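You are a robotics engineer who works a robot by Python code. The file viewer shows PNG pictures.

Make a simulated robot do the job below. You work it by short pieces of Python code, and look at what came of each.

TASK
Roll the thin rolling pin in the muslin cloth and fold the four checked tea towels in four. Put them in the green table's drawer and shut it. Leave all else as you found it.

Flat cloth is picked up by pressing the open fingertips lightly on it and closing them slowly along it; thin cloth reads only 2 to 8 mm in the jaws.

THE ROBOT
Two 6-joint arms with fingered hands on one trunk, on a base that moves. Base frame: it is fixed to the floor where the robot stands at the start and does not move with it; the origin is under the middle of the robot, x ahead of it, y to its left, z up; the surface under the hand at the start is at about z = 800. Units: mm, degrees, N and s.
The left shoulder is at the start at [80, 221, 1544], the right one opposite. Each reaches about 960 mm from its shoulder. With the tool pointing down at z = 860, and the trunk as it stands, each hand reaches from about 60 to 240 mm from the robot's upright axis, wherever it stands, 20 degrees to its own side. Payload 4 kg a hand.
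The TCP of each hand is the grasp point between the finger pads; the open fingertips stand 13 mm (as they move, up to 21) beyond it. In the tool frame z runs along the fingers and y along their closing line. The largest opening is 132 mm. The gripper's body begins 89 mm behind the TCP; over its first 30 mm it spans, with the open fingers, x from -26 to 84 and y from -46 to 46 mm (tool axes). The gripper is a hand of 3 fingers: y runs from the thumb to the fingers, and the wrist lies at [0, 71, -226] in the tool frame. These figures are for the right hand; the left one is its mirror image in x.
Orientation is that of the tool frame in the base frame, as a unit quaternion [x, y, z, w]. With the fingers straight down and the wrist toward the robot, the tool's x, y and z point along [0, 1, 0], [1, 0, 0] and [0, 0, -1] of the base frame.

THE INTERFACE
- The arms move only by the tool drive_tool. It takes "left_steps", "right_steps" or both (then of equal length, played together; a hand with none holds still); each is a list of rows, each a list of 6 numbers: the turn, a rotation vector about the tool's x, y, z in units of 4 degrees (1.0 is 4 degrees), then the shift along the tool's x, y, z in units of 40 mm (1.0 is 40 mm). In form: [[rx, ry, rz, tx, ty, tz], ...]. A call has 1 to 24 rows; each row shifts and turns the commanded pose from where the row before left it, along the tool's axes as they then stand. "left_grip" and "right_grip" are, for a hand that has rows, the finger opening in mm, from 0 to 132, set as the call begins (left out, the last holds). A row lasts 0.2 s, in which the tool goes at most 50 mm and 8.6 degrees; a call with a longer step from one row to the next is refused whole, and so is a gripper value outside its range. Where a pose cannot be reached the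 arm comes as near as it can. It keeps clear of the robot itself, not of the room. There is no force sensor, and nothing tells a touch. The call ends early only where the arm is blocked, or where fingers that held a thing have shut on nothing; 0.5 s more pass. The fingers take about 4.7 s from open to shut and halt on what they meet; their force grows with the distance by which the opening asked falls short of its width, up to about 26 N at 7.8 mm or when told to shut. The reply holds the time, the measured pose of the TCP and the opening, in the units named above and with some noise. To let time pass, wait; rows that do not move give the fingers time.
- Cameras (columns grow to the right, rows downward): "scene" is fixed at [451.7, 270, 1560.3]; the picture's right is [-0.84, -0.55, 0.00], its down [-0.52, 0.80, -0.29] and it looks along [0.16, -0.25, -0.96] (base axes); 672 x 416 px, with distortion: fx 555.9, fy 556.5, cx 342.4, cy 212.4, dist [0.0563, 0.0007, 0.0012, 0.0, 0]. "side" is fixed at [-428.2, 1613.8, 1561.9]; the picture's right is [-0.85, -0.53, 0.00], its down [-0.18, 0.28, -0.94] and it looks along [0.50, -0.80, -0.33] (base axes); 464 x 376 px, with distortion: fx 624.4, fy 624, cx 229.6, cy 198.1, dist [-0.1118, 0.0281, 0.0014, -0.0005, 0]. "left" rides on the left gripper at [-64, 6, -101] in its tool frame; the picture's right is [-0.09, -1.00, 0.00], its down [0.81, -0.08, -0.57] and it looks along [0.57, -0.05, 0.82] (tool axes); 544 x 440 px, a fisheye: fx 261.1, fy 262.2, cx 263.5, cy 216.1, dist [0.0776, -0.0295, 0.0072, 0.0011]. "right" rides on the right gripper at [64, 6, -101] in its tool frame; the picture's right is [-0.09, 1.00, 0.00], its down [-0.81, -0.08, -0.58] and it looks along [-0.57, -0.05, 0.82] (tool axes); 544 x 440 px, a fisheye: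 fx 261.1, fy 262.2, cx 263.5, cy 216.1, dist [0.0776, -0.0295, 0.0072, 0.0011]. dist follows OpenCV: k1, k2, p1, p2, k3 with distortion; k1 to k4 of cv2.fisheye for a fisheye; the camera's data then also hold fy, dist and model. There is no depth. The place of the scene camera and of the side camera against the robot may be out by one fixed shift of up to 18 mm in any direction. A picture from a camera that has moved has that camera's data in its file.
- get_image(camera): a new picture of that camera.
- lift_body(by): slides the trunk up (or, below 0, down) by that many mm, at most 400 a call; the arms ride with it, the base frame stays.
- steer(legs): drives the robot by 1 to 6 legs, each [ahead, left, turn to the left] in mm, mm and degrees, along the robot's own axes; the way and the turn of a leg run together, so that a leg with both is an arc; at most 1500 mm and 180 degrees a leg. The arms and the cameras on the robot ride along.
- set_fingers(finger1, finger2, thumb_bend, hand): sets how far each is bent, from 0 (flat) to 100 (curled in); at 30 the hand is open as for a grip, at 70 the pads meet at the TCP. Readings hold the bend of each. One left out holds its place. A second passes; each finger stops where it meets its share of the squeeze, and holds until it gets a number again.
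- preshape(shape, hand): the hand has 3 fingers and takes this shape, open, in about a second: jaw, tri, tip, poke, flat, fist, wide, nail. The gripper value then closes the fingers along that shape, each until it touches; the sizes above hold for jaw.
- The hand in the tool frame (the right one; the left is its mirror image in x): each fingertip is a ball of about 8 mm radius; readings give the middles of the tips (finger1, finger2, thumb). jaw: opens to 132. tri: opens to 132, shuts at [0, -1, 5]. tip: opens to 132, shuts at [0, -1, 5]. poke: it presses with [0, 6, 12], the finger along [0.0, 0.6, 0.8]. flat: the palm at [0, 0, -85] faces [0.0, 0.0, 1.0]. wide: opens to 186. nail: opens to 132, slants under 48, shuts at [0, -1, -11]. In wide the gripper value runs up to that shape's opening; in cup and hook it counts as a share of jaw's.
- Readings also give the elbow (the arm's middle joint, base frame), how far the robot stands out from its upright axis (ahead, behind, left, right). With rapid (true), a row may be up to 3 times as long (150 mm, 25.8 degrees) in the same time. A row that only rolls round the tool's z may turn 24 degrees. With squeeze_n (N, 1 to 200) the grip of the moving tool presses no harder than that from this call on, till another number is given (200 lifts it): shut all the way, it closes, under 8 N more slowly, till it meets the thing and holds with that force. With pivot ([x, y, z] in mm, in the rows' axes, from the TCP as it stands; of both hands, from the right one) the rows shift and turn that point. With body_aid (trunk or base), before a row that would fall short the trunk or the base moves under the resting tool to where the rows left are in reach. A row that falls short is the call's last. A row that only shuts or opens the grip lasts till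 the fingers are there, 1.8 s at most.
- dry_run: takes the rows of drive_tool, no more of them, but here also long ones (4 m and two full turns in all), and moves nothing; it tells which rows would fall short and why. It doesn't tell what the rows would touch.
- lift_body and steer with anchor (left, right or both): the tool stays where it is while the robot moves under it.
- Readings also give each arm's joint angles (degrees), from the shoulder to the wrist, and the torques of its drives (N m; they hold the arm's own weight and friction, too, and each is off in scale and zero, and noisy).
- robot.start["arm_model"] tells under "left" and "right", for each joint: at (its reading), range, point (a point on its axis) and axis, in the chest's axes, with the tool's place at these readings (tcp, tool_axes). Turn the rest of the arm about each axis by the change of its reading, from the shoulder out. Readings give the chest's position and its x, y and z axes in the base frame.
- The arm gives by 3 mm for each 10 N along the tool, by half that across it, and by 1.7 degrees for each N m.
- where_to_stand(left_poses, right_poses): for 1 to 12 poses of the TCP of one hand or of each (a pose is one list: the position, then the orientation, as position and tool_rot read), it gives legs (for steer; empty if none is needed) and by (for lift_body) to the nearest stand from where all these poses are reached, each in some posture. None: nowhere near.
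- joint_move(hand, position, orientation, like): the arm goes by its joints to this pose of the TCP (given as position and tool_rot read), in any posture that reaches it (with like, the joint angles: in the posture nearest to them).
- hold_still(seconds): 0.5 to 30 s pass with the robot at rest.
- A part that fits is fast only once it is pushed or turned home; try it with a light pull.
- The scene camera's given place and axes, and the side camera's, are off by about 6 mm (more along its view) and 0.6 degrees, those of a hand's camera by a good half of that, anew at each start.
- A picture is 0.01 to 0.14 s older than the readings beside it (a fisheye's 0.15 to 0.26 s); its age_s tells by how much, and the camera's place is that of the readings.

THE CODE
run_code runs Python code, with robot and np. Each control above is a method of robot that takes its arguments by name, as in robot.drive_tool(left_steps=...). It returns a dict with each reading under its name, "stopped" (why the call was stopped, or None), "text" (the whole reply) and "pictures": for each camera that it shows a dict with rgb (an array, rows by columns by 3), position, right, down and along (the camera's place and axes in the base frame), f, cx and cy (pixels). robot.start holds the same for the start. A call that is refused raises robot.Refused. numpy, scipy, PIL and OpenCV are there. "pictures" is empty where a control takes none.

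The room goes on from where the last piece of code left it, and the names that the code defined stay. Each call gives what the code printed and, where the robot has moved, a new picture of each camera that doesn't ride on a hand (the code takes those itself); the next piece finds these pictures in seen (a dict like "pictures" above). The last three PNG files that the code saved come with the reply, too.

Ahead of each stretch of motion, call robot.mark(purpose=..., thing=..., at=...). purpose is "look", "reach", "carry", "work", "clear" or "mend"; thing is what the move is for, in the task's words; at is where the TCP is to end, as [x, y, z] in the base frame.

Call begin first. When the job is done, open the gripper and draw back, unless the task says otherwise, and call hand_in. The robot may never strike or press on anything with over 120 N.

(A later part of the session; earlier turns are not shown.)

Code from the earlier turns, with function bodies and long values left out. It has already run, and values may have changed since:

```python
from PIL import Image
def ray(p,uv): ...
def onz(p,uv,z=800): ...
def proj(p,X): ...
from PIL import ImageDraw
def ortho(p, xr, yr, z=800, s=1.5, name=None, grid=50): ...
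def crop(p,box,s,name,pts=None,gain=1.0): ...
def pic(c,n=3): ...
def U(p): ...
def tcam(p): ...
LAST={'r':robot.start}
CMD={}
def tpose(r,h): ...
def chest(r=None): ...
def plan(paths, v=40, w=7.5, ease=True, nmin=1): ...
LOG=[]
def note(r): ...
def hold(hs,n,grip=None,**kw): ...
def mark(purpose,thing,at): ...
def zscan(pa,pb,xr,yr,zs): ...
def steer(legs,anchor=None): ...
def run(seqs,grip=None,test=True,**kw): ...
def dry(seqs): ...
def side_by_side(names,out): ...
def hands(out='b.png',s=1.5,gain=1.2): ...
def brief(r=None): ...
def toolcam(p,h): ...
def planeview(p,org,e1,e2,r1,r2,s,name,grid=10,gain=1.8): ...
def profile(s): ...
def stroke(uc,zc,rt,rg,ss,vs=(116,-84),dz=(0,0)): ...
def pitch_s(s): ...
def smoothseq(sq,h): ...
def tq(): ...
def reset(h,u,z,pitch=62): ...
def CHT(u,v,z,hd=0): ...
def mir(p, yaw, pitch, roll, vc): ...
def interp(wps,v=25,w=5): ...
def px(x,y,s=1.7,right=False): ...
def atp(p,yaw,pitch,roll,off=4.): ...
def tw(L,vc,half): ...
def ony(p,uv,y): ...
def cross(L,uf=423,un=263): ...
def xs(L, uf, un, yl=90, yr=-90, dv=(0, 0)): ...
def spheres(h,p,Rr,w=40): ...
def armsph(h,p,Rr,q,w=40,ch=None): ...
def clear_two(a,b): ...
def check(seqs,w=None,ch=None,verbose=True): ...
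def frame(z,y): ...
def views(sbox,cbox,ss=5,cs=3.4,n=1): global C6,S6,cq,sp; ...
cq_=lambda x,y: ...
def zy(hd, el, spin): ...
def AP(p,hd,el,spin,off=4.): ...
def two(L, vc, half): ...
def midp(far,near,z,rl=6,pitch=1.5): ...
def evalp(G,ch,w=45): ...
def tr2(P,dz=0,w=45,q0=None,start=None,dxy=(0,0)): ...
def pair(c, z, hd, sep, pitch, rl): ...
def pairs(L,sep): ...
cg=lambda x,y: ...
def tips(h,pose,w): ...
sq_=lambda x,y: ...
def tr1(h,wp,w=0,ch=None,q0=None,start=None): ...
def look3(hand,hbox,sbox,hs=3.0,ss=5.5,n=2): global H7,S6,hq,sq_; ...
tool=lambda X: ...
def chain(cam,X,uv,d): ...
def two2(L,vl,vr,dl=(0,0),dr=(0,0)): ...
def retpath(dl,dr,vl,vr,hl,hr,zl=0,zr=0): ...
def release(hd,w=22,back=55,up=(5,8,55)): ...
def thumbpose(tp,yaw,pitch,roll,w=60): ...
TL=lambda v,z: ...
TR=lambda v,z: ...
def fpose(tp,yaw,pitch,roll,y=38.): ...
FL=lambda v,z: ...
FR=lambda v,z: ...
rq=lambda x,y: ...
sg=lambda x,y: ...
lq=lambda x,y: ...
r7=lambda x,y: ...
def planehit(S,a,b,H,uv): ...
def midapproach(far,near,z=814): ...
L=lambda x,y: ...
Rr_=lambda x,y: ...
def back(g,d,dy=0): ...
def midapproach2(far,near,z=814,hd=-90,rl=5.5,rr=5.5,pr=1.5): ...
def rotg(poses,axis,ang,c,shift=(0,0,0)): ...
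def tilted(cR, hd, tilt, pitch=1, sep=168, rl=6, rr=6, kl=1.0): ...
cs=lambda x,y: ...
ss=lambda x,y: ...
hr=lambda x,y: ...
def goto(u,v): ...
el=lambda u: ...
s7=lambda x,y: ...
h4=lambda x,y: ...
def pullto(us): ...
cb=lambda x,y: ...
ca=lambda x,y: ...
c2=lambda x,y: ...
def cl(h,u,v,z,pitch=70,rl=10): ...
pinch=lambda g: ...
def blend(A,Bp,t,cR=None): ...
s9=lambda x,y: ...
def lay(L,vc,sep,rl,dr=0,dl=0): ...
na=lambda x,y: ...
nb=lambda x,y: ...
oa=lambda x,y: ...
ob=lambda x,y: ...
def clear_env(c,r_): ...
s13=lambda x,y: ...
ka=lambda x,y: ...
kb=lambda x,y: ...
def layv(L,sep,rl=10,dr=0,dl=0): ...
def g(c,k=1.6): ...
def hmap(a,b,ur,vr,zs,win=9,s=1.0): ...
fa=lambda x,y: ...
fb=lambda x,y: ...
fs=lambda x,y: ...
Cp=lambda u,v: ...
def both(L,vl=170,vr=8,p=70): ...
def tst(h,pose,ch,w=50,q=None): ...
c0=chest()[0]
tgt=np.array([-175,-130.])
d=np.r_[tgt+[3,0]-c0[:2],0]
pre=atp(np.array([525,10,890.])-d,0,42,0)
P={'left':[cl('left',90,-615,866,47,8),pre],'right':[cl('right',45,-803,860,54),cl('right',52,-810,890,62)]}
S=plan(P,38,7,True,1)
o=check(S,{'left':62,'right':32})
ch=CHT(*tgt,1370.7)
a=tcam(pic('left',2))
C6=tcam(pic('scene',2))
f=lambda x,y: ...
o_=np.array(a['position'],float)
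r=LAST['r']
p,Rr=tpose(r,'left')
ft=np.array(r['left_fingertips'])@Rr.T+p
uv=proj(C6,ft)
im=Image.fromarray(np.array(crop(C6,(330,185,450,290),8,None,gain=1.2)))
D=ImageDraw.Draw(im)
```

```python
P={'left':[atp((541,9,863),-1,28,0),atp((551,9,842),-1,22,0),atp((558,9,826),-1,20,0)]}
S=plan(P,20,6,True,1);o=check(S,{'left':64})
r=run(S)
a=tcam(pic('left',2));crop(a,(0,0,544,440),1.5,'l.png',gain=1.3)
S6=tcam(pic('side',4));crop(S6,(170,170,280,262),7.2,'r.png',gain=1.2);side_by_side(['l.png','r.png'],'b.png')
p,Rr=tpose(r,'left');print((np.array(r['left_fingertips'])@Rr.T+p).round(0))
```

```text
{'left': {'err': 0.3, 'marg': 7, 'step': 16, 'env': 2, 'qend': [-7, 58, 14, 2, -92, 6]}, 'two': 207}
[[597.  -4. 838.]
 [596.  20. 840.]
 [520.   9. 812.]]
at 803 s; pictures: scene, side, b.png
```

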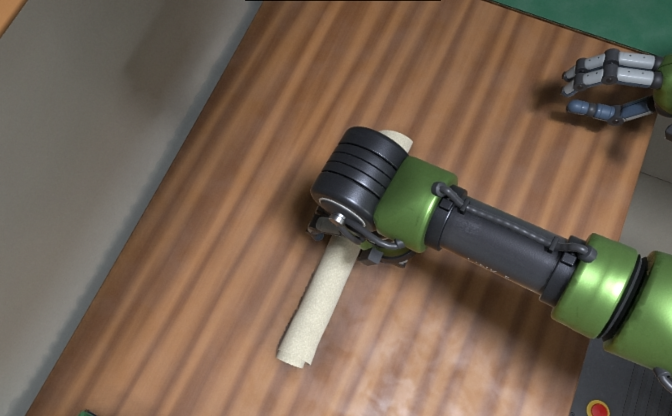

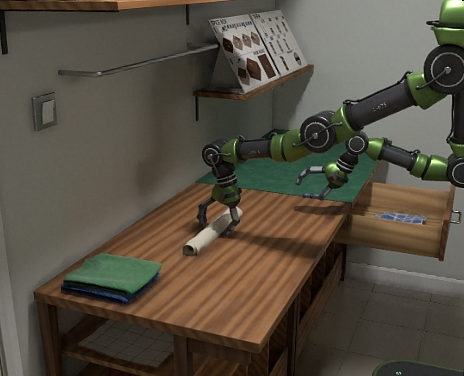

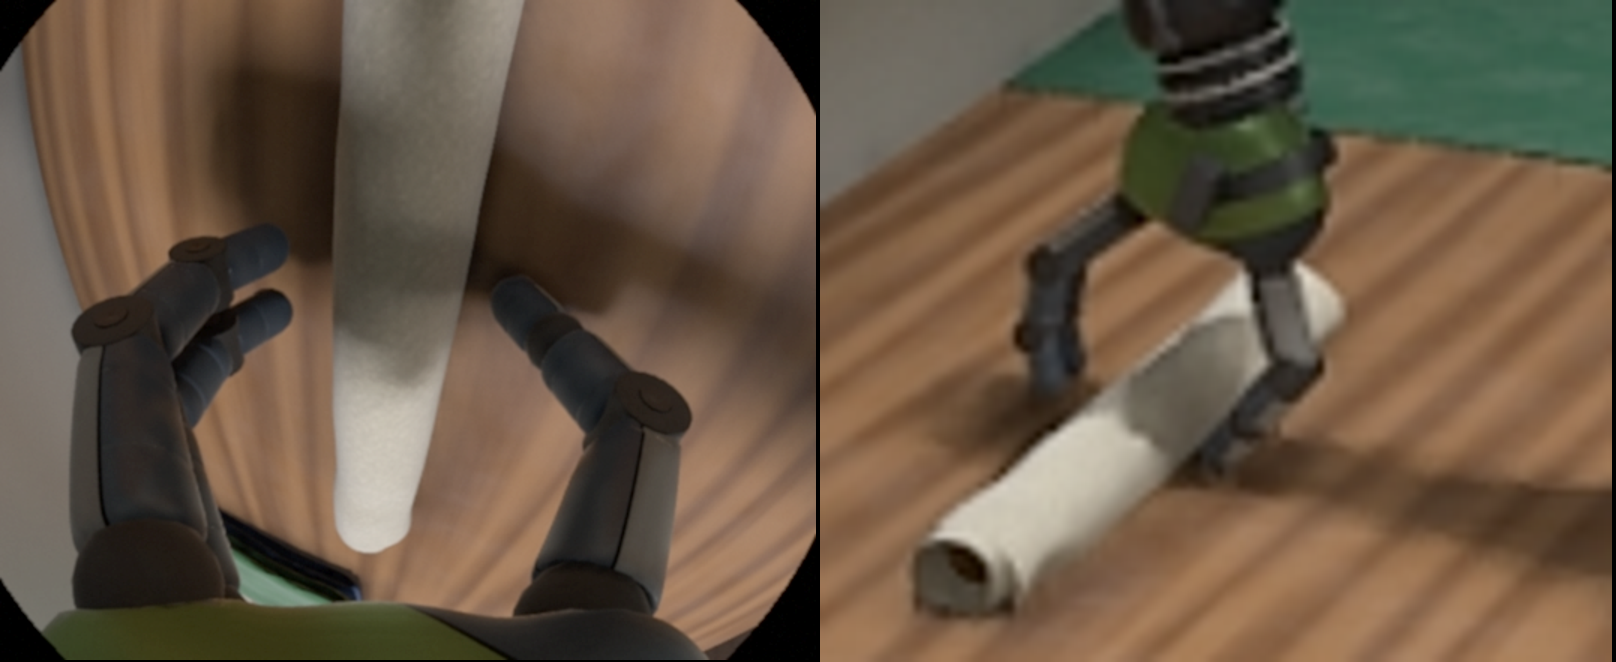

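```python
S=plan({'left':[atp((558.5,9,820.5),-1,20,0)]},3,6,False,5)
r=run(S,{'left':0},squeeze_n=18)
print(r['left_width'])
r=hold(['left'],1,{'left':0})
p,Rr=tpose(r,'left');print(r['left_width'],r['left_fingertips'],(np.array(r['left_fingertips'])@Rr.T+p).round(0))
a=tcam(pic('left',2));crop(a,(0,0,544,440),1.5,'l.png',gain=1.3)
S6=tcam(pic('side',4));crop(S6,(170,170,280,262),7.2,'r.png',gain=1.2);side_by_side(['l.png','r.png'],'b.png')
```

```text
29.1
30.9 [[-12.6, 24.6, 6.0], [11.5, 25.7, 6.0], [-0.3, -26.3, 3.5]] [[584.  -4. 828.]
 [585.  20. 828.]
 [535.   9. 813.]]
at 810 s; pictures: scene, side, b.png
```

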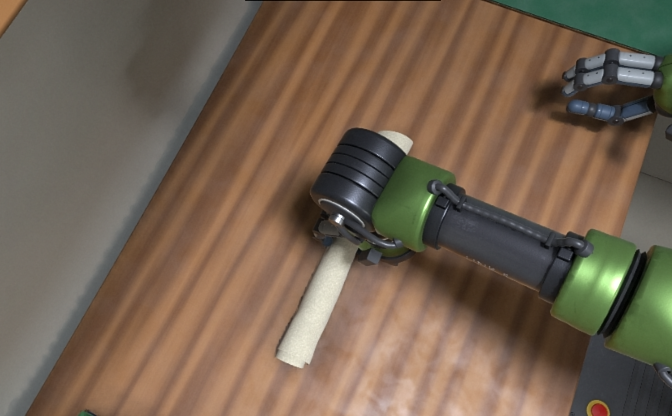

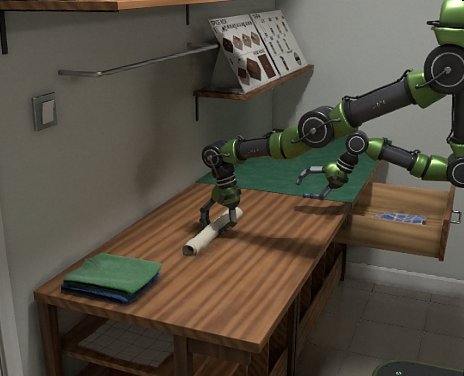

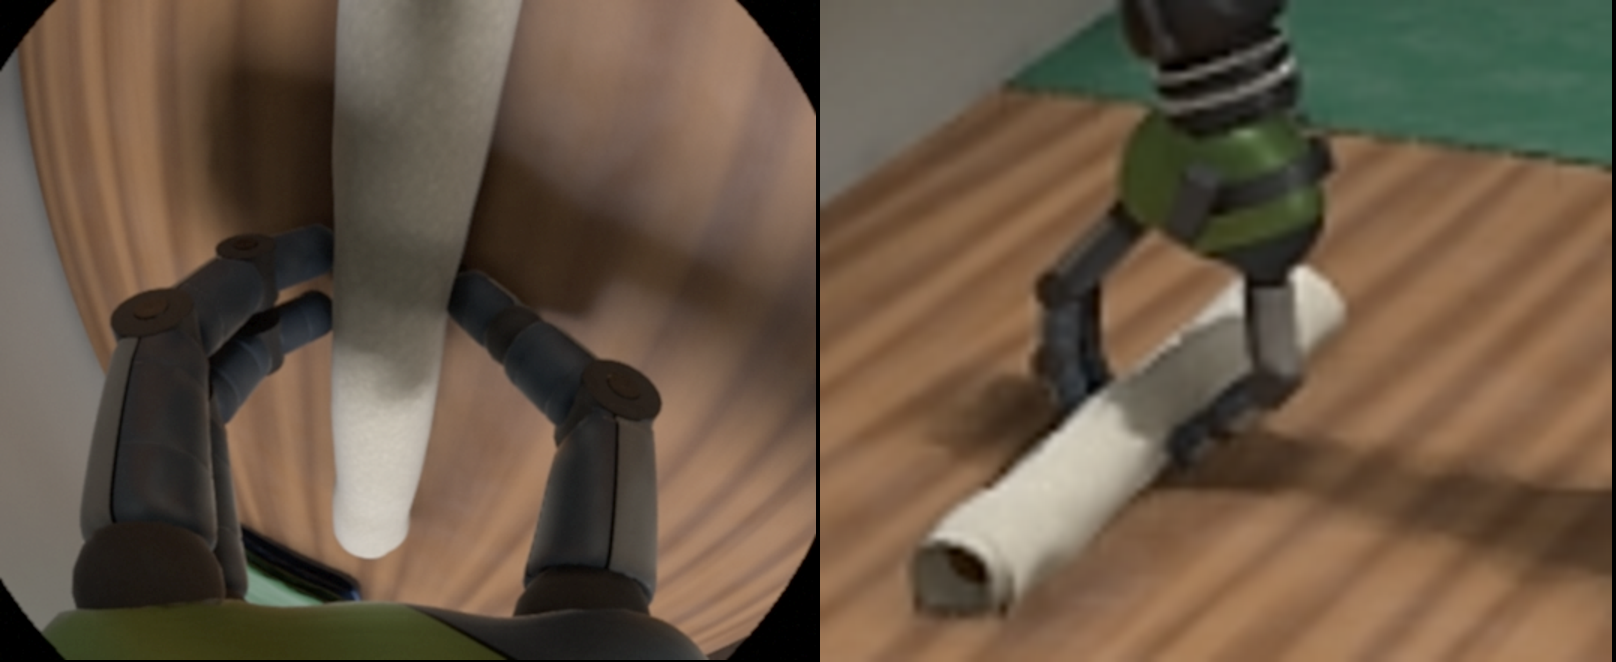

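```python
mark('carry','thin rolling pin in the muslin cloth',(515,9,870))
P={'left':[atp((556,9,832),-1,21,0),atp((540,9,855),-.5,27,0),atp((515,9,872),0,36,0)]}
S=plan(P,14,5,True,1);o=check(S,{'left':34})
r=run(S)
print(r['left_width'],r['left_fingertips'])
a=tcam(pic('left',2));crop(a,(0,0,544,440),1.5,'l.png',gain=1.3)
S6=tcam(pic('side',4));crop(S6,(180,160,290,252),7.2,'r.png',gain=1.2);side_by_side(['l.png','r.png'],'b.png')
```

```text
{'left': {'err': 0.3, 'marg': 7, 'step': 15, 'env': 8, 'qend': [-9, 27, 77, 1, -108, 9]}, 'two': 201}
{'stopped in row 7 (left hand)': 'the held thing left the tool; the commanded pose is now the measured one'}
STOPPED stopped in row 7 (left hand): the held thing left the tool; the commanded pose is now the measured one
Traceback (most recent call last):
  File "code312", line 4, in <module>
    r=run(S)
  File "code17", line 23, in run
    print('STOPPED',r['stopped']);sync();raise RuntimeError('stopped')
                                         ^^^^^^^^^^^^^^^^^^^^^^^^^^^^^
RuntimeError: stopped
at 814 s; pictures: scene, side
```

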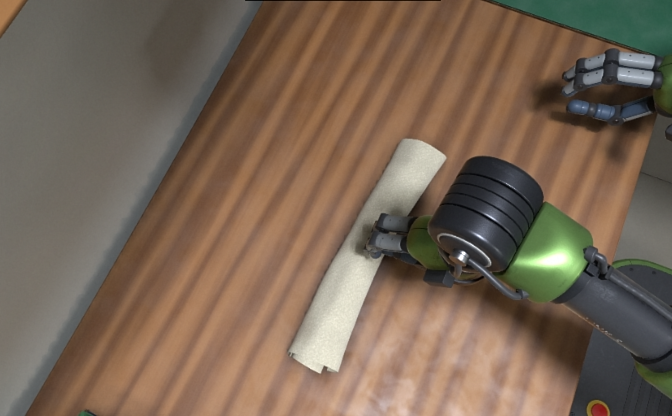

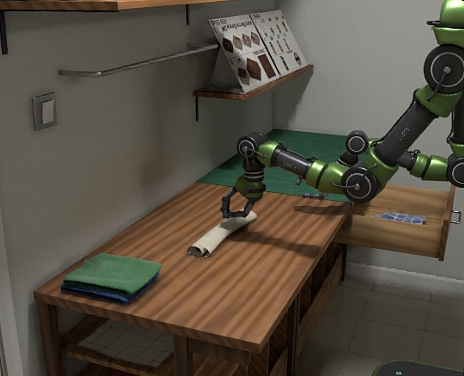

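```python
r=LAST['r'];p,Rr=tpose(r,'left');print(p.round(1),r['left_width'],r['left_fingertips'],(np.array(r['left_fingertips'])@Rr.T+p).round(0))
a=tcam(pic('left',3));crop(a,(0,0,544,440),1.6,'l.png',gain=1.4)
S6=tcam(pic('side',6));crop(S6,(178,185,278,265),8.8,'r.png',gain=1.25);side_by_side(['l.png','r.png'],'b.png')
C6=tcam(pic('scene',4));ortho(C6,(470,620),(-220,230),820,3.6,'c.png')
```

```text
[511.9   9.2 875.2] 0.0 [[-11.7, 6.9, 5.3], [12.3, 5.9, 5.3], [0.1, -7.3, 4.0]] [[521.  -3. 875.]
 [520.  21. 874.]
 [508.   9. 868.]]
at 814 s; pictures: b.png, c.png
```

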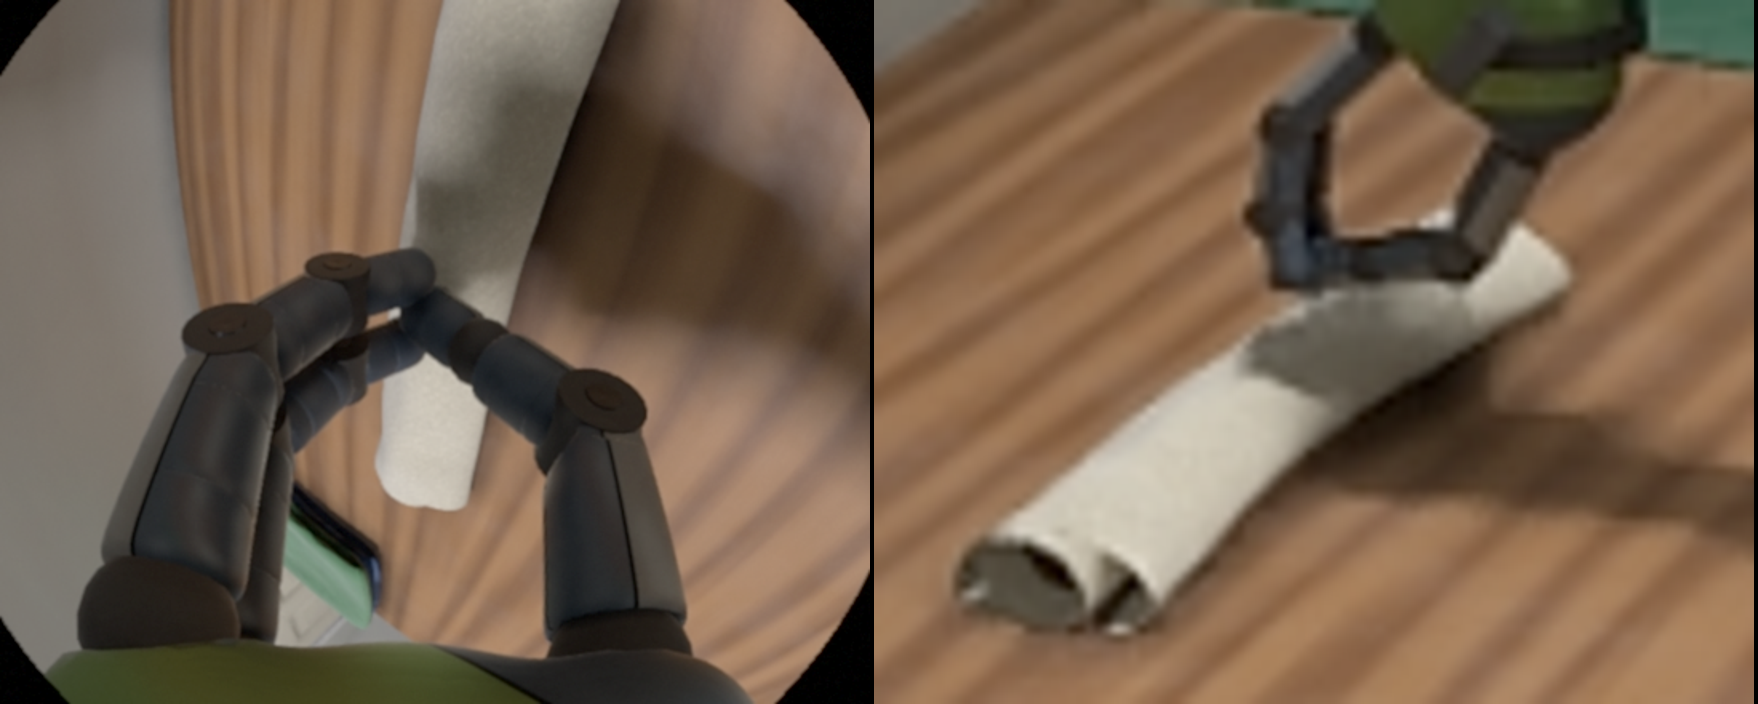

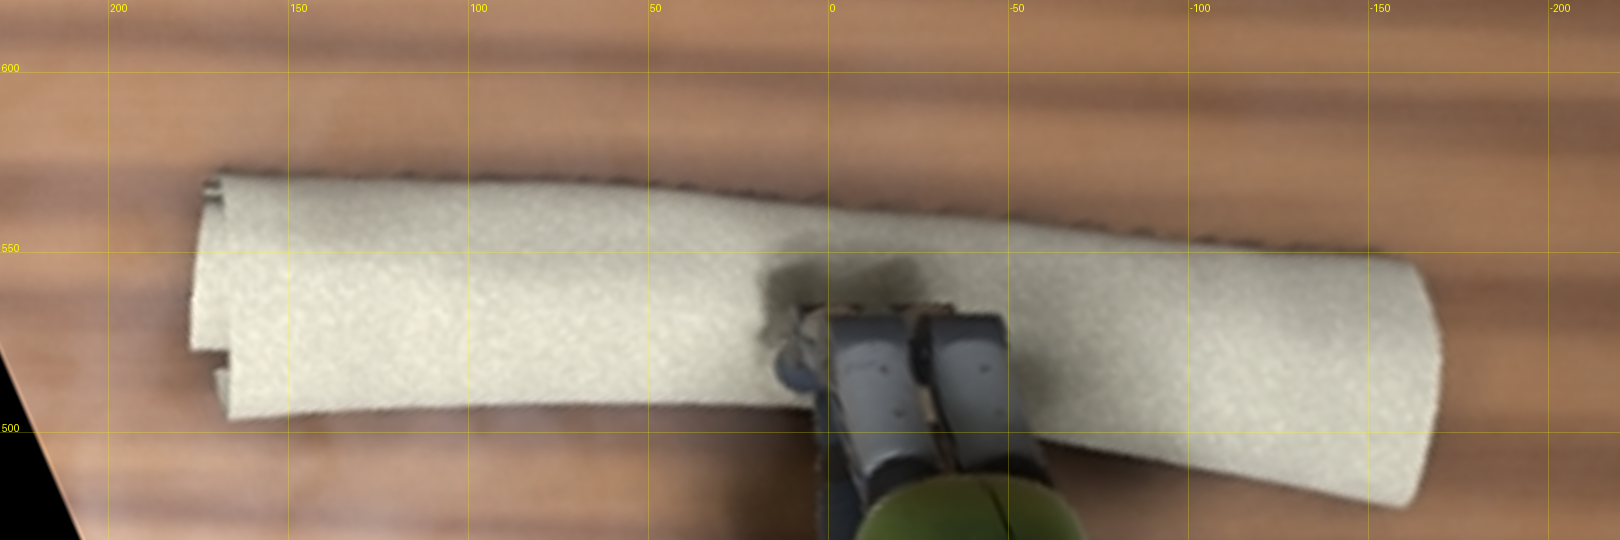

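```python
import linecache,re
ks=sorted([k for k in linecache.cache if re.fullmatch(r'code\d+',k)],key=lambda k:int(k[4:]))
print(robot.start['pictures'].keys())
s0=robot.start['pictures']
Image.fromarray(s0['scene']['rgb']).resize((1344,832),Image.BICUBIC).save('b.png')
Image.fromarray(s0['side']['rgb']).resize((1392,1128),Image.BICUBIC).save('c.png')
```

```text
dict_keys(['scene', 'right', 'left', 'side'])
at 814 s; pictures: b.png, c.png
```

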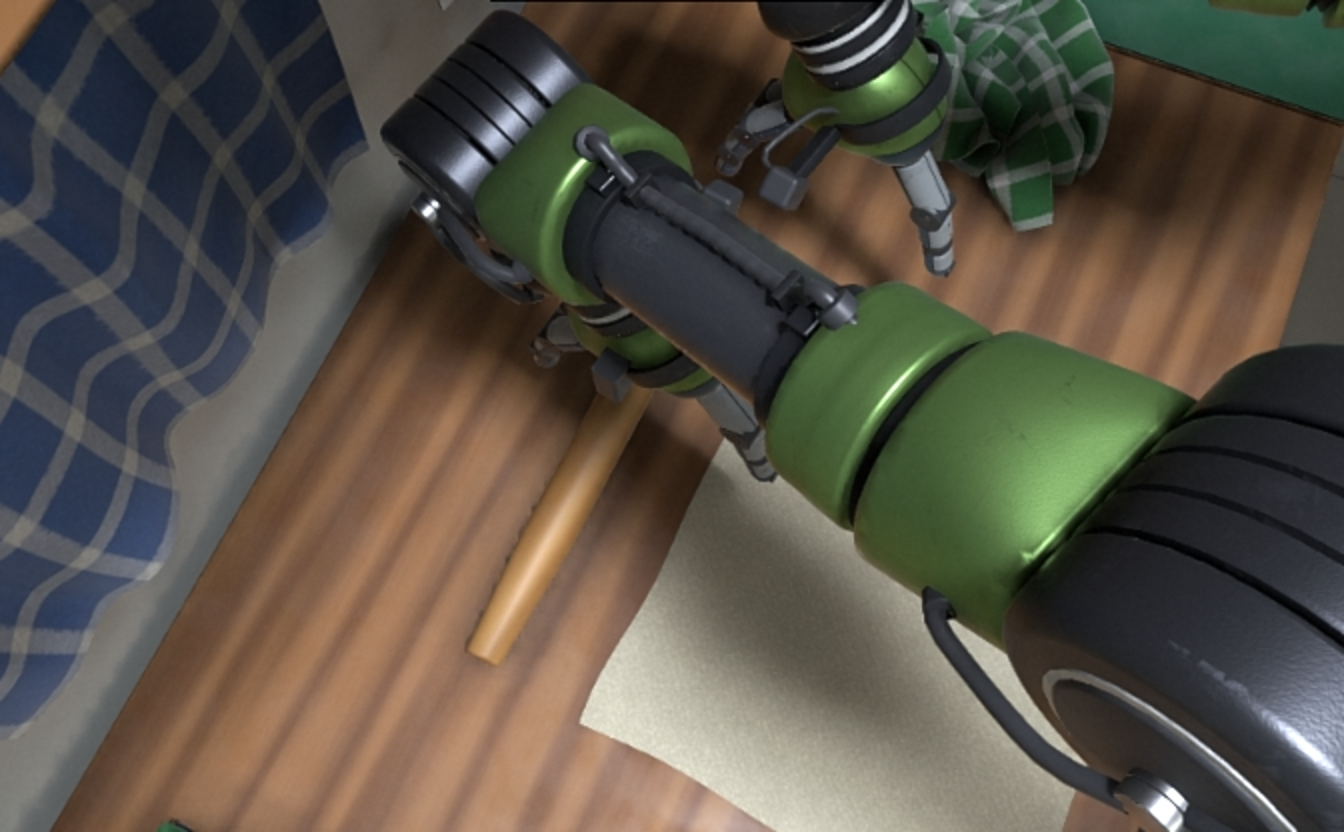

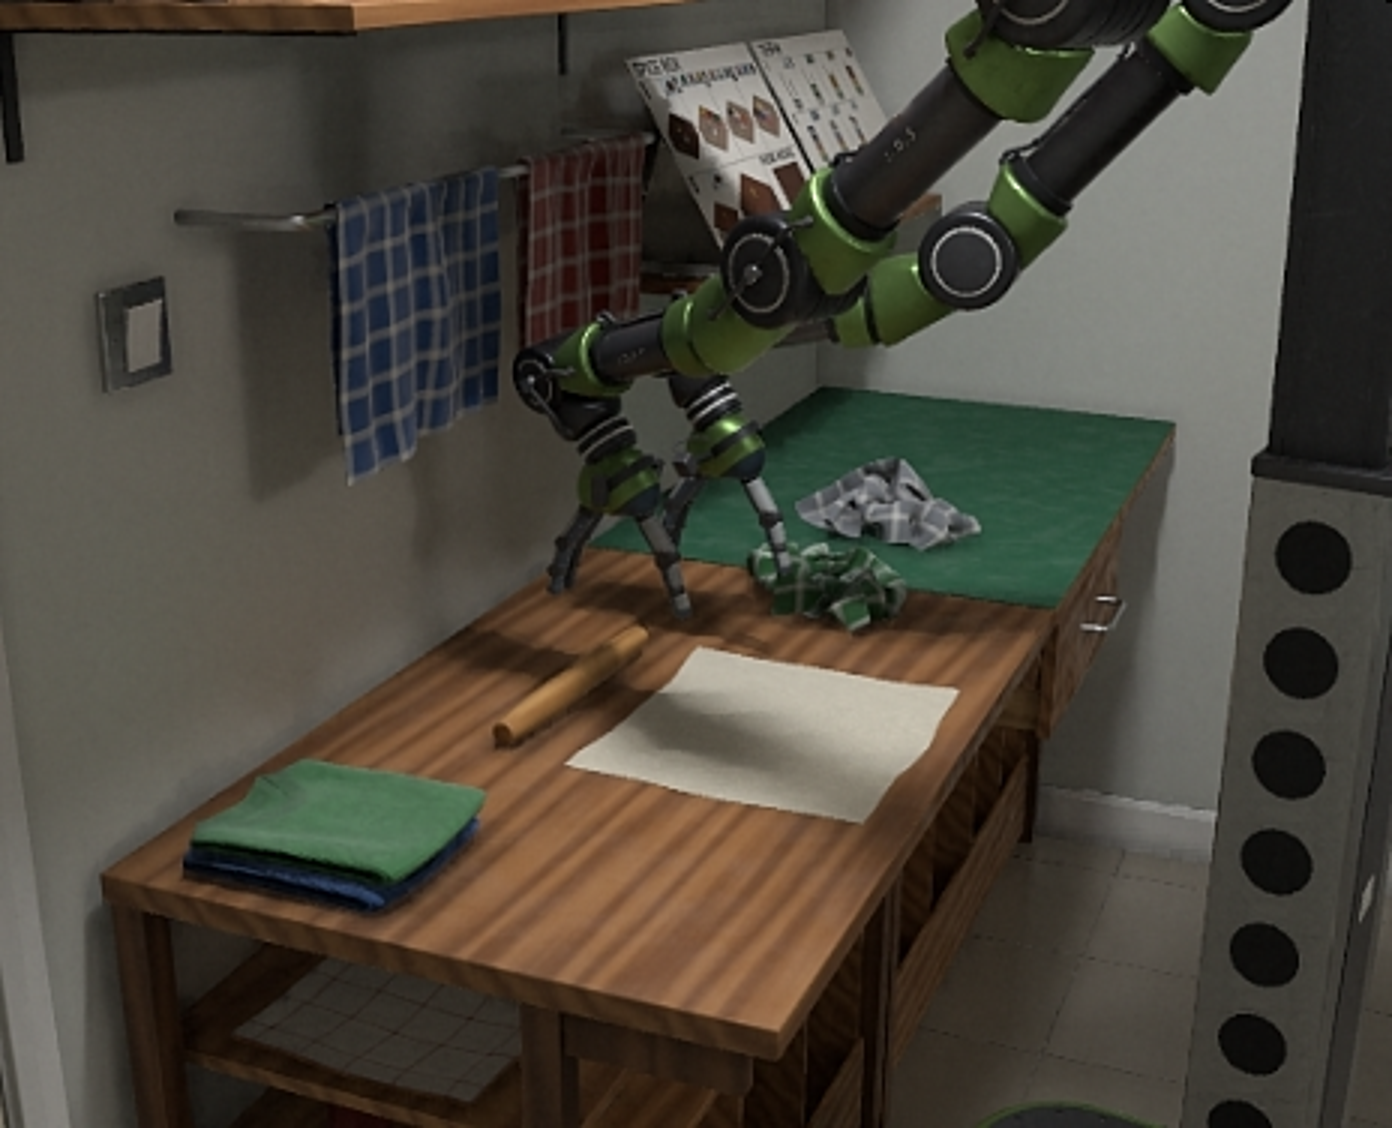

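```python
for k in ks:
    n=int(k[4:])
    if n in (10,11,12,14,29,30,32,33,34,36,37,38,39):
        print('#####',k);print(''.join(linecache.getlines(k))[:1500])
s=dict(s0['scene'])
try:
    sc=tcam(s);ortho(sc,(570,690),(-150,200),816,4,'b.png',grid=20)
except Exception as e:print(e)
```

```text
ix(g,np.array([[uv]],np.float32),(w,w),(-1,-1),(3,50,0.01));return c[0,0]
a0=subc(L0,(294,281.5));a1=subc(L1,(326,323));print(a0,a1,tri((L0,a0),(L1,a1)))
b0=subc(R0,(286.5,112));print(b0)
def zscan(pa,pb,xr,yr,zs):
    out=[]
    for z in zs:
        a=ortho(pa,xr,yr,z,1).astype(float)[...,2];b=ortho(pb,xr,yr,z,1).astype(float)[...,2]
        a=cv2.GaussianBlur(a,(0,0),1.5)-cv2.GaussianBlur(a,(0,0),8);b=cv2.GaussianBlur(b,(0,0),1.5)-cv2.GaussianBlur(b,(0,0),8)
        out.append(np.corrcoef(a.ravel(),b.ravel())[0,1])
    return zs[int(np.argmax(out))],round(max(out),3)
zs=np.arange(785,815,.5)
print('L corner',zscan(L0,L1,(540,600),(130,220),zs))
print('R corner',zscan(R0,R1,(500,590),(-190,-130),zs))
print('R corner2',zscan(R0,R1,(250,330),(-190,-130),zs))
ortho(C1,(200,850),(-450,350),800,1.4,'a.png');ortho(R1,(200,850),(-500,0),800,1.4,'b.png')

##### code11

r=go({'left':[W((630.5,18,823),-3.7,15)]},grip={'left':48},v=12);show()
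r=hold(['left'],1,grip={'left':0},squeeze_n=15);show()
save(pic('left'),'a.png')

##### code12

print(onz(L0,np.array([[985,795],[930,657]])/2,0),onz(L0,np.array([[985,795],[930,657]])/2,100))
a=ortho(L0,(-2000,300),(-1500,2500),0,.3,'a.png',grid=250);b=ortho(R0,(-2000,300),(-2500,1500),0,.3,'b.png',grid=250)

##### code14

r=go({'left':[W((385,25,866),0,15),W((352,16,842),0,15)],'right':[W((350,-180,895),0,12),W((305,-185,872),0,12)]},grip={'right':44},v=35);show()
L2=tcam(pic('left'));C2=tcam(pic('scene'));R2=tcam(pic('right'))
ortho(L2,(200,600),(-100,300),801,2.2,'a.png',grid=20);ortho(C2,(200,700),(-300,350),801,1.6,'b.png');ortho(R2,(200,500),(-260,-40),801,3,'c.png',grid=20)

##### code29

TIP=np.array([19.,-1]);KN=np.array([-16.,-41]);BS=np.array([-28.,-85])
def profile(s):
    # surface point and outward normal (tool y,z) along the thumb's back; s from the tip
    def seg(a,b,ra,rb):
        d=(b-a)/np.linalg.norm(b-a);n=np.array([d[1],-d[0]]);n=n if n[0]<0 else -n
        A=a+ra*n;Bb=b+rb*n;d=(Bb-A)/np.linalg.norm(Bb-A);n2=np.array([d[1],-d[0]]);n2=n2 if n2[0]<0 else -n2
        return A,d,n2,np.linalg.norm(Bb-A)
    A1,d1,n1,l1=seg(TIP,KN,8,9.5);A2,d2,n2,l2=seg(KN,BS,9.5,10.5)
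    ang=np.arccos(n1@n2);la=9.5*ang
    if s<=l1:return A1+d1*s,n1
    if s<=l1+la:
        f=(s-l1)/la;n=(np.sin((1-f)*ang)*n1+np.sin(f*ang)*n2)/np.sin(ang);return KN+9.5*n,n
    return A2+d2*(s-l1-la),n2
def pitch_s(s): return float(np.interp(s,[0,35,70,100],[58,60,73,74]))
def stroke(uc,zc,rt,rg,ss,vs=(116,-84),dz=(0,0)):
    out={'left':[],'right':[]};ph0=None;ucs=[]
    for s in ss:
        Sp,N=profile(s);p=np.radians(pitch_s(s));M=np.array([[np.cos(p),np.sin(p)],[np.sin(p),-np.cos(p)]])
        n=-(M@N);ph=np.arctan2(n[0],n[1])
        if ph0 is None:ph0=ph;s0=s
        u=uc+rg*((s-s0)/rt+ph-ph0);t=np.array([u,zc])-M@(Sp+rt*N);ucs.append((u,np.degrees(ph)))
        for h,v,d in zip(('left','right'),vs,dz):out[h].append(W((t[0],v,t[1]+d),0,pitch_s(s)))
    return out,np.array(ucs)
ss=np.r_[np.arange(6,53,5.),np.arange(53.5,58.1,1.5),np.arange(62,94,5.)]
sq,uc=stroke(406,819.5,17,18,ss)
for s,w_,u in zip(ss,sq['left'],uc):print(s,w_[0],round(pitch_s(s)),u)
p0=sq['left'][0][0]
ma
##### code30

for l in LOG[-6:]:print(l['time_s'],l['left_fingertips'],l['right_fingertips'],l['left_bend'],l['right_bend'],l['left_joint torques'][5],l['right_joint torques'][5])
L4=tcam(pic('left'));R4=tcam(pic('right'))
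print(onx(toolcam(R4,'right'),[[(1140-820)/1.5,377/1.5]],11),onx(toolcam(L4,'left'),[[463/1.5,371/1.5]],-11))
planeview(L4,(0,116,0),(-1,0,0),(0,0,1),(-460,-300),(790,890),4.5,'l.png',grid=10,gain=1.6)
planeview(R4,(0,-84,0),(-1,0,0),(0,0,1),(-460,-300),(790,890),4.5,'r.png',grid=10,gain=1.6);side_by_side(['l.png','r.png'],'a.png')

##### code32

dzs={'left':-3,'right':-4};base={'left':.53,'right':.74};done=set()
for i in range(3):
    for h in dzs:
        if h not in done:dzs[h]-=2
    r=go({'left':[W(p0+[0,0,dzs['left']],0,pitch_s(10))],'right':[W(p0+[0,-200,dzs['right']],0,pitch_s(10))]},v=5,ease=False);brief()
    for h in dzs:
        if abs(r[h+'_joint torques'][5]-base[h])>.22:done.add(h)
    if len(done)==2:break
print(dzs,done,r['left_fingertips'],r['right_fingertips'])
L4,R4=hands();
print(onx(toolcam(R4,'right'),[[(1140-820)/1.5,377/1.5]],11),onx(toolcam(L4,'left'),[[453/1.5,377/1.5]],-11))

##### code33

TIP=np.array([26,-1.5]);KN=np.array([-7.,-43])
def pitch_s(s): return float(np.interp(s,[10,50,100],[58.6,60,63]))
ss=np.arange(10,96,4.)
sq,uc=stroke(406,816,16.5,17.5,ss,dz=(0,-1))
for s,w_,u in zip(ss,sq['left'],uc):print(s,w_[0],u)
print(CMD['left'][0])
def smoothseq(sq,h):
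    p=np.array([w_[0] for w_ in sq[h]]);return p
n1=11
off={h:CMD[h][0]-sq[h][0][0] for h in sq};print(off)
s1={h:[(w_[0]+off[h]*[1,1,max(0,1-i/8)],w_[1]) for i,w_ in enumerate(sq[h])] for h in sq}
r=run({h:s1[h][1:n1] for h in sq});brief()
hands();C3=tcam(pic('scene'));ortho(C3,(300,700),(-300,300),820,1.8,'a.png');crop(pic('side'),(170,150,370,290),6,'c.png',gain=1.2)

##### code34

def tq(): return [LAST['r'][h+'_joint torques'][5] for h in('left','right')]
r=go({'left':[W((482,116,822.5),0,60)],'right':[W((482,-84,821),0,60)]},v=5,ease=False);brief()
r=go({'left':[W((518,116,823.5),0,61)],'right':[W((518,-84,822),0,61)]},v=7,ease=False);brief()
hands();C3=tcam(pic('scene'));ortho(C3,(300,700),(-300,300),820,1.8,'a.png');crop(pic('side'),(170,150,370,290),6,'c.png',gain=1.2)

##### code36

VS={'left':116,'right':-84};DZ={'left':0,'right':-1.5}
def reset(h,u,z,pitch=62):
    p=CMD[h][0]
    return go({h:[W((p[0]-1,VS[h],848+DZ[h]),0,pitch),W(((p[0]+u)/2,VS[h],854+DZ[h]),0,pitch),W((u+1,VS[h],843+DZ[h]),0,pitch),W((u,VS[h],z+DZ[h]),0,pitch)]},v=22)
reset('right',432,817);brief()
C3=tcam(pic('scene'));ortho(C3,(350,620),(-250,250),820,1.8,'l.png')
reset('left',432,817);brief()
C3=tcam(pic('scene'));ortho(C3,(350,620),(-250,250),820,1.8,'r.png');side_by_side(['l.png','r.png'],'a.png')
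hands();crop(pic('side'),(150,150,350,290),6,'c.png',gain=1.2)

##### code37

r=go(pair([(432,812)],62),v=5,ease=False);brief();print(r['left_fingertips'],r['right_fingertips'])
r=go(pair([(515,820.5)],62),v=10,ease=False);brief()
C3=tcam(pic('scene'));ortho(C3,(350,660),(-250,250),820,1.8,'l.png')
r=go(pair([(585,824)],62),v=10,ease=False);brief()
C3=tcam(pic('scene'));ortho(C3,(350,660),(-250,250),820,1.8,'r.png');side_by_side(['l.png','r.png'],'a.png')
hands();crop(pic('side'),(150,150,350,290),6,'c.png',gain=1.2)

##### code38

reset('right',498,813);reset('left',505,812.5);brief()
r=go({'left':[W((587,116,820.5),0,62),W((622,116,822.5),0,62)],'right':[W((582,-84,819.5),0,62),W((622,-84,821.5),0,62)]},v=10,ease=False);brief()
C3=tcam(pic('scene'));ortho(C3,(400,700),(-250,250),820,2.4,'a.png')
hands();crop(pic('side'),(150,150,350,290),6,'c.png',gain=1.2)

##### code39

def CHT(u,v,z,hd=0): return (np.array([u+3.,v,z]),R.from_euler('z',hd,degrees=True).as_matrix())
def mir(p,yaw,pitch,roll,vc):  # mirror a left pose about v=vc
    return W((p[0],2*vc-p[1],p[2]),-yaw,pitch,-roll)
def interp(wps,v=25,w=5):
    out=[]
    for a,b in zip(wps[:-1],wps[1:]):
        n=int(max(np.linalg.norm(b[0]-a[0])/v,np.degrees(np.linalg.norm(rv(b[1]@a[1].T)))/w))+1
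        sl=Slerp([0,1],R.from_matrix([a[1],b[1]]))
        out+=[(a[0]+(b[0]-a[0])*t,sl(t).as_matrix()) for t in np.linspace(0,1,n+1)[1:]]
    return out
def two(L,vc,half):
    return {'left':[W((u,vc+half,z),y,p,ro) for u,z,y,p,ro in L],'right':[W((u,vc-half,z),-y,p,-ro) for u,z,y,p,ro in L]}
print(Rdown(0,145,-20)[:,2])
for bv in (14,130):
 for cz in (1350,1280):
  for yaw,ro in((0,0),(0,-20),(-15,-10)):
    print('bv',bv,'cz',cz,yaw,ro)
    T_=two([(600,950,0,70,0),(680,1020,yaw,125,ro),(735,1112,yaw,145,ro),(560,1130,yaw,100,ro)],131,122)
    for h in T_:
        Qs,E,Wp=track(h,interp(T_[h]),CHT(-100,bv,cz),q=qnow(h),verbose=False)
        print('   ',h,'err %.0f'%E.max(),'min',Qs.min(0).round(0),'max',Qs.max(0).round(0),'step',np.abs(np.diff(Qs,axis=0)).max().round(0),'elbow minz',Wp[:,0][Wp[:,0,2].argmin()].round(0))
at 814 s; pictures: b.png
```

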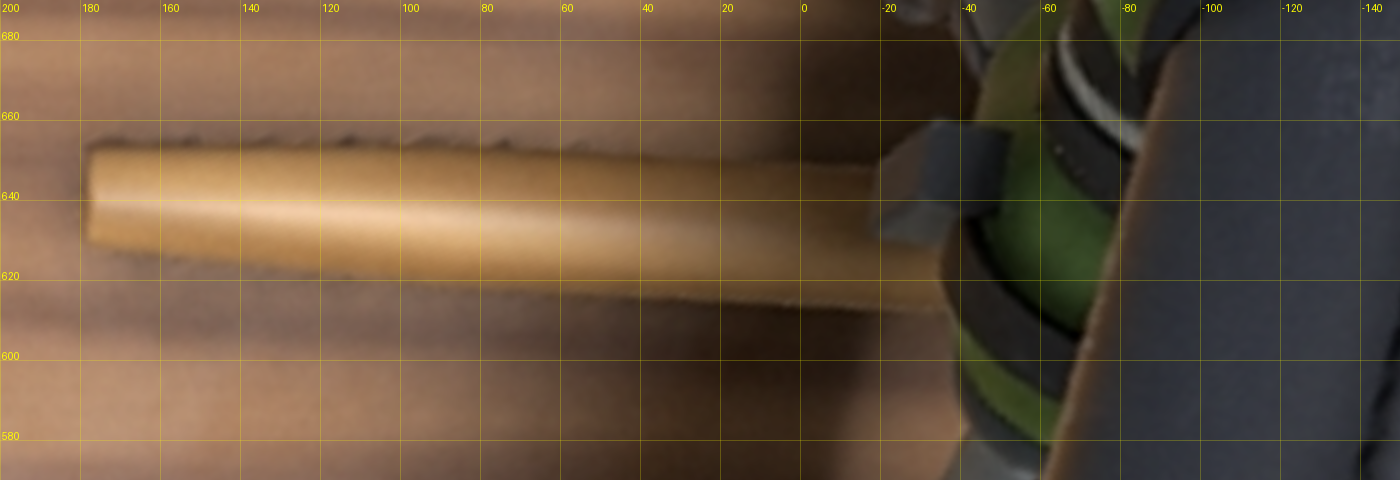

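```python
for l in LOG[:16]:print(l['time_s'],l['left_width'],l['left_fingertips'],l['left_bend'],np.round(l['left_joint torques'],1))
print()
for l in LOG[-5:]:print(l['time_s'],l['left_width'],l['left_fingertips'],l['left_bend'],np.round(l['left_joint torques'],1))
print(LAST['r']['text'][:600])
for l in LOG[40:75]:
    if l['left_shape']!='jaw':print(l['time_s'],l['left_shape'],U(np.array(l['left_position'])).round(0),U(np.array(l['chest position'])).round(0),l['left_fingertips'])
```

```text
1.2 131.9 [[-12.1, 73.7, 4.6], [12.2, 73.8, 5.3], [-0.5, -75.2, 3.5]] [30.0, 30.0, 30.0] [-1.1 19.3 -0.1  3.9  0.1 -0.5 -0.1]
3.6 75.7 [[-12.3, 44.7, 6.1], [12.4, 44.2, 6.1], [-0.2, -46.9, 4.4]] [47.0, 47.0, 47.0] [-0.6 15.7 -0.3  5.   0.1 -0.4 -0. ]
5.1 46.9 [[-11.8, 32.1, 4.5], [13.0, 31.8, 5.2], [-0.2, -32.6, 5.5]] [56.0, 56.0, 56.0] [-1.  17.5 -0.4  4.5  0.  -0.2 -0.1]
6.9 28.7 [[-12.0, 23.3, 5.3], [12.4, 23.6, 5.2], [0.6, -21.5, 3.1]] [61.0, 61.0, 62.0] [-1.4 19.5 -0.7  4.4  0.2 -0.1 -0.2]
8.2 28.7 [[-12.0, 23.3, 5.3], [12.4, 23.6, 5.2], [0.2, -21.0, 3.7]] [61.0, 61.0, 62.0] [-1.2 18.2 -0.1  4.5  0.2 -0.3 -0. ]
10.3 28.6 [[-12.2, 22.0, 4.9], [11.1, 21.9, 5.4], [0.1, -22.9, 4.2]] [61.0, 61.0, 62.0] [-1.7 18.5 -0.3  4.5  0.1 -0.3  0. ]
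12.0 28.6 [[-12.2, 22.0, 4.9], [11.1, 21.9, 5.4], [0.1, -22.9, 4.2]] [61.0, 62.0, 62.0] [-0.6 18.2 -0.2  4.4  0.1 -0.2  0. ]
15.2 28.6 [[-12.2, 22.0, 4.9], [11.1, 21.9, 5.4], [0.1, -22.9, 4.2]] [61.0, 62.0, 62.0] [-0.4 12.3 -0.2  5.2  0.2 -0.2  0. ]
16.4 28.6 [[-12.2, 22.0, 4.9], [11.1, 21.9, 5.4], [0.1, -22.9, 4.2]] [61.0, 62.0, 62.0] [-0.5 12.9 -0.7  4.4  0.1 -0.2 -0.1]
17.5 45.2 [[-11.4, 30.6, 4.6], [11.3, 30.6, 5.2], [-0.3, -31.5, 4.9]] [56.0, 57.0, 56.0] [-0.6 11.1 -1.1  4.   0.2 -0.2  0. ]
20.8 45.6 [[-12.3, 31.8, 4.7], [11.3, 30.6, 5.2], [-0.3, -31.5, 4.9]] [56.0, 56.0, 56.0] [-0.6 10.  -0.4  3.8  0.1 -0.4 -0.1]
21.8 35.0 [[-11.5, 24.2, 6.0], [11.9, 24.8, 5.3], [0.2, -27.0, 3.4]] [60.0, 60.0, 60.0] [-0.2  8.9  0.1  4.5  0.2 -0.6 -0. ]
22.7 35.5 [[-11.5, 24.2, 6.0], [11.9, 24.8, 5.3], [0.2, -27.0, 3.4]] [60.0, 60.0, 59.0] [-1.4  8.7 -0.9  3.   0.   0.2 -0.1]
23.2 36.0 [[-11.5, 24.2, 6.0], [11.9, 24.8, 5.3], [0.2, -27.0, 3.4]] [60.0, 60.0, 59.0] [-1.2  7.7 -0.3  3.1  0.1  0.6 -0.1]
24.0 36.4 [[-11.5, 24.2, 6.0], [11.9, 24.8, 5.3], [0.2, -27.0, 3.4]] [60.0, 60.0, 59.0] [-1.   8.3  0.   2.1  0.1  1.1 -0.2]
27.8 0.0 [[-11.8, 2.9, 4.6], [11.7, 3.3, 5.0], [0.2, -6.4, 2.5]] [72.0, 72.0, 71.0] [-0.7  6.9 -0.5  2.6 -0.2 -0.2  0.1]

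800.4 63.6 [[-11.7, 40.0, 5.5], [11.6, 39.8, 4.2], [-0.1, -41.0, 4.4]] [51.0, 51.0, 51.0] [-1.  16.4 -0.7  4.6  0.   0.4 -0. ]
802.9 63.6 [[-11.7, 40.0, 5.5], [11.6, 39.8, 4.2], [-0.1, -41.0, 4.4]] [51.0, 51.0, 51.0] [-1.4 21.7 -0.4  5.6  0.  -0.3 -0. ]
804.5 29.1 [[-12.6, 24.6, 6.0], [11.5, 25.7, 6.0], [-0.3, -26.2, 5.2]] [59.0, 59.0, 61.0] [-0.6 20.7 -1.1  3.4  0.  -0.2  0. ]
805.0 30.9 [[-12.6, 24.6, 6.0], [11.5, 25.7, 6.0], [-0.3, -26.3, 3.5]] [60.0, 60.0, 60.0] [-1.6 20.3 -0.1  2.7  0.1 -0.2 -0.1]
813.2 0.0 [[-11.7, 6.9, 5.3], [12.3, 5.9, 5.3], [0.1, -7.3, 4.0]] [71.0, 71.0, 70.0] [-0.2 16.4 -0.2  5.7  0.1  0.2 -0.1]
time_s: 813.2
left_position: [502.9, 96.2, 875.2]
left_tool_rot: [0.613, 0.727, 0.236, 0.2]
left_width: 0.0
left_shape: jaw
left_bend: [71.0, 71.0, 70.0]
left_fingertips: [[-11.7, 6.9, 5.3], [12.3, 5.9, 5.3], [0.1, -7.3, 4.0]]
left_joint angles: [-8.7, 26.1, 0.0, 78.5, 0.8, -108.5, 9.0]
left_joint torques: [-0.15, 16.44, -0.24, 5.67, 0.08, 0.15, -0.06]
left_elbow: [86.0, 78.0, 1051.0]
right_position: [397.0, -209.5, 891.5]
right_tool_rot: [0.515, 0.682, 0.441, 0.272]
right_width: 32.6
right_shape: jaw
right_bend: [60.0, 60.0, 60.0]
right_fingertips: [[12.6, 24.2, 4.7], [-11.8, 24.2, 4.2], [0.5
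70.0 flat [431. 116. 815.] [-100.    8. 1449.] [[-12.4, 24.6, 16.3], [12.3, 26.2, 15.8], [-0.1, 30.4, -3.5]]
73.3 flat [515. 116. 822.] [ -98.    8. 1449.] [[-12.1, 29.2, 15.6], [12.3, 28.6, 16.4], [0.9, 32.6, -4.9]]
75.4 flat [585. 115. 826.] [ -96.    8. 1449.] [[-12.1, 29.2, 15.6], [12.3, 28.6, 16.4], [-0.8, 31.7, -5.7]]
77.6 flat [584. 115. 826.] [ -97.    8. 1449.] [[-12.1, 29.2, 15.6], [12.3, 28.6, 16.4], [-0.8, 31.7, -5.7]]
80.3 flat [505. 116. 815.] [ -97.    8. 1449.] [[-12.2, 23.2, 13.4], [12.1, 23.8, 12.5], [-0.9, 29.9, -3.3]]
83.7 flat [622. 115. 824.] [ -96.    8. 1449.] [[-12.5, 26.7, 15.3], [12.1, 30.0, 17.6], [-0.3, 31.1, -4.6]]
87.0 flat [554. 153. 985.] [ -97.    8. 1449.] [[-12.3, 20.7, 10.5], [12.2, 20.6, 9.8], [-0.3, 31.1, -4.6]]
at 814 s; pictures: none, as the robot has not moved
```

```python
def bestreach(p,lat=100,zt=815):
    best=[]
    for cz in range(1380,1560,20):
        um=None
        for u in range(540,760,5):
            e,m,q,env=tst('left',atp((u,lat,zt),0,p,0),CHT(-3,0,cz),40,np.array([-10,45,35,0,-95,10.]))
            if e<.5 and m>=6:um=u
        best.append((um or 0,cz))
    return max(best),best
for p in (8,12,16,20):print(p,bestreach(p)[0])
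ss=np.arange(10,100,8.)
sq,uc=stroke(535,818,18,18,ss,vs=(110,-90))
for s,w_,u in zip(ss,sq['left'],uc):print(s,w_[0].round(1),u.round(1))
for l in LOG[20:48]:print(l['time_s'],l['left_shape'],U(np.array(l['left_position'])).round(0),U(np.array(l['right_position'])).round(0),U(np.array(l['chest position'])).round(0),l['left_fingertips'][2],l['left_joint torques'][5],l['right_joint torques'][5])
```

```text
8 (665, 1380)
12 (685, 1380)
16 (700, 1380)
20 (715, 1380)
10.0 [528.9 110.  822.3] [535.   -8.7]
18.0 [544.7 110.  823.5] [542.9  -9. ]
26.0 [560.5 110.  824.8] [550.8  -9.3]
34.0 [576.2 110.  826.2] [558.7  -9.6]
42.0 [592.  110.  827.6] [566.6  -9.8]
50.0 [607.7 110.  829.1] [574.6 -10.1]
58.0 [631.1 110.  830.3] [586.3   1.7]
66.0 [646.8 110.  830.5] [594.1   1.3]
74.0 [662.6 110.  830.8] [602.    0.8]
82.0 [678.3 110.  831.3] [609.8   0.3]
90.0 [694.1 110.  831.9] [617.7  -0.2]
98.0 [709.8 110.  832.6] [625.5  -0.7]
36.7 jaw [455. 166. 833.] [ 454. -132.  834.] [ -95.    8. 1549.] [-0.8, -20.0, 4.1] -0.37 -0.26
38.1 jaw [457. 166. 868.] [ 457. -132.  870.] [ -95.    8. 1549.] [-0.8, -20.0, 4.1] -0.15 0.04
40.6 jaw [408. 116. 915.] [406. -83. 917.] [ -98.    8. 1549.] [-0.8, -20.0, 4.1] 0.77 0.83
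41.5 flat [407. 117. 916.] [406. -83. 917.] [ -98.    8. 1549.] [-0.6, 20.2, 3.0] 0.54 0.64
42.4 flat [407. 117. 916.] [406. -83. 917.] [ -98.    8. 1549.] [-1.1, 19.8, 1.7] 0.61 0.72
44.8 flat [407. 117. 916.] [406. -84. 917.] [ -98.    8. 1449.] [-0.3, 18.7, -0.7] 0.72 0.98
46.6 flat [397. 117. 835.] [396. -83. 836.] [ -98.    8. 1449.] [-0.2, 21.7, -1.2] 0.37 0.67
47.5 flat [398. 117. 832.] [397. -83. 833.] [ -98.    8. 1449.] [-0.3, 23.7, -2.3] 0.56 0.8
48.3 flat [398. 117. 830.] [397. -83. 830.] [ -98.    8. 1449.] [-0.3, 23.7, -2.3] 0.51 0.75
49.4 flat [399. 117. 824.] [398. -84. 825.] [ -98.    8. 1449.] [0.4, 24.1, -1.8] 0.53 0.73
50.2 flat [399. 116. 823.] [398. -84. 823.] [ -98.    8. 1449.] [0.0, 22.6, -0.7] 0.53 0.74
51.2 flat [398. 117. 821.] [398. -83. 821.] [ -98.    8. 1449.] [0.4, 24.6, -0.1] 0.44 0.71
52.9 flat [399. 116. 819.] [398. -83. 819.] [ -98.    8. 1449.] [0.3, 25.7, -1.4] 0.2 0.44
55.6 flat [480. 116. 825.] [479. -84. 826.] [ -97.    8. 1449.] [0.3, 25.7, -1.4] 0.59 0.54
56.9 flat [481. 116. 823.] [481. -84. 823.] [ -98.    8. 1449.] [0.3, 25.7, -1.4] 0.25 0.45
58.7 flat [517. 116. 824.] [516. -84. 824.] [ -98.    8. 1449.] [0.1, 31.1, -3.5] 0.29 0.55
61.2 flat [442. 116. 823.] [441. -83. 822.] [-102.    8. 1450.] [0.7, 29.1, -2.4] -1.07 -0.45
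64.2 flat [519. 115. 825.] [518. -84. 825.] [ -99.    8. 1449.] [-0.1, 31.5, -4.7] -0.03 0.28
66.6 flat [519. 115. 825.] [430. -84. 818.] [ -99.    8. 1449.] [-0.1, 31.5, -4.7] -0.1 0.45
69.0 flat [431. 117. 817.] [430. -84. 817.] [ -98.    8. 1449.] [0.5, 28.8, -3.3] 0.62 0.79
70.0 flat [431. 116. 815.] [430. -84. 815.] [-100.    8. 1449.] [-0.1, 30.4, -3.5] -0.3 0.17
73.3 flat [515. 116. 822.] [514. -84. 823.] [ -98.    8. 1449.] [0.9, 32.6, -4.9] 0.24 0.03
75.4 flat [585. 115. 826.] [584. -84. 826.] [ -96.    8. 1449.] [-0.8, 31.7, -5.7] 0.19 0.34
77.6 flat [584. 115. 826.] [497. -84. 815.] [ -97.    8. 1449.] [-0.8, 31.7, -5.7] 0.42 0.13
80.3 flat [505. 116. 815.] [497. -84. 813.] [ -97.    8. 1449.] [-0.9, 29.9, -3.3] -0.15 0.78
83.7 flat [622. 115. 824.] [620. -84. 824.] [ -96.    8. 1449.] [-0.3, 31.1, -4.6] 0.52 0.64
87.0 flat [554. 153. 985.] [553. -92. 987.] [ -97.    8. 1449.] [-0.3, 31.1, -4.6] 0.26 0.67
87.9 jaw [554. 153. 985.] [553. -92. 987.] [ -97.    8. 1449.] [-0.5, -73.1, 6.5] 0.31 0.63
at 814 s; pictures: none, as the robot has not moved
```

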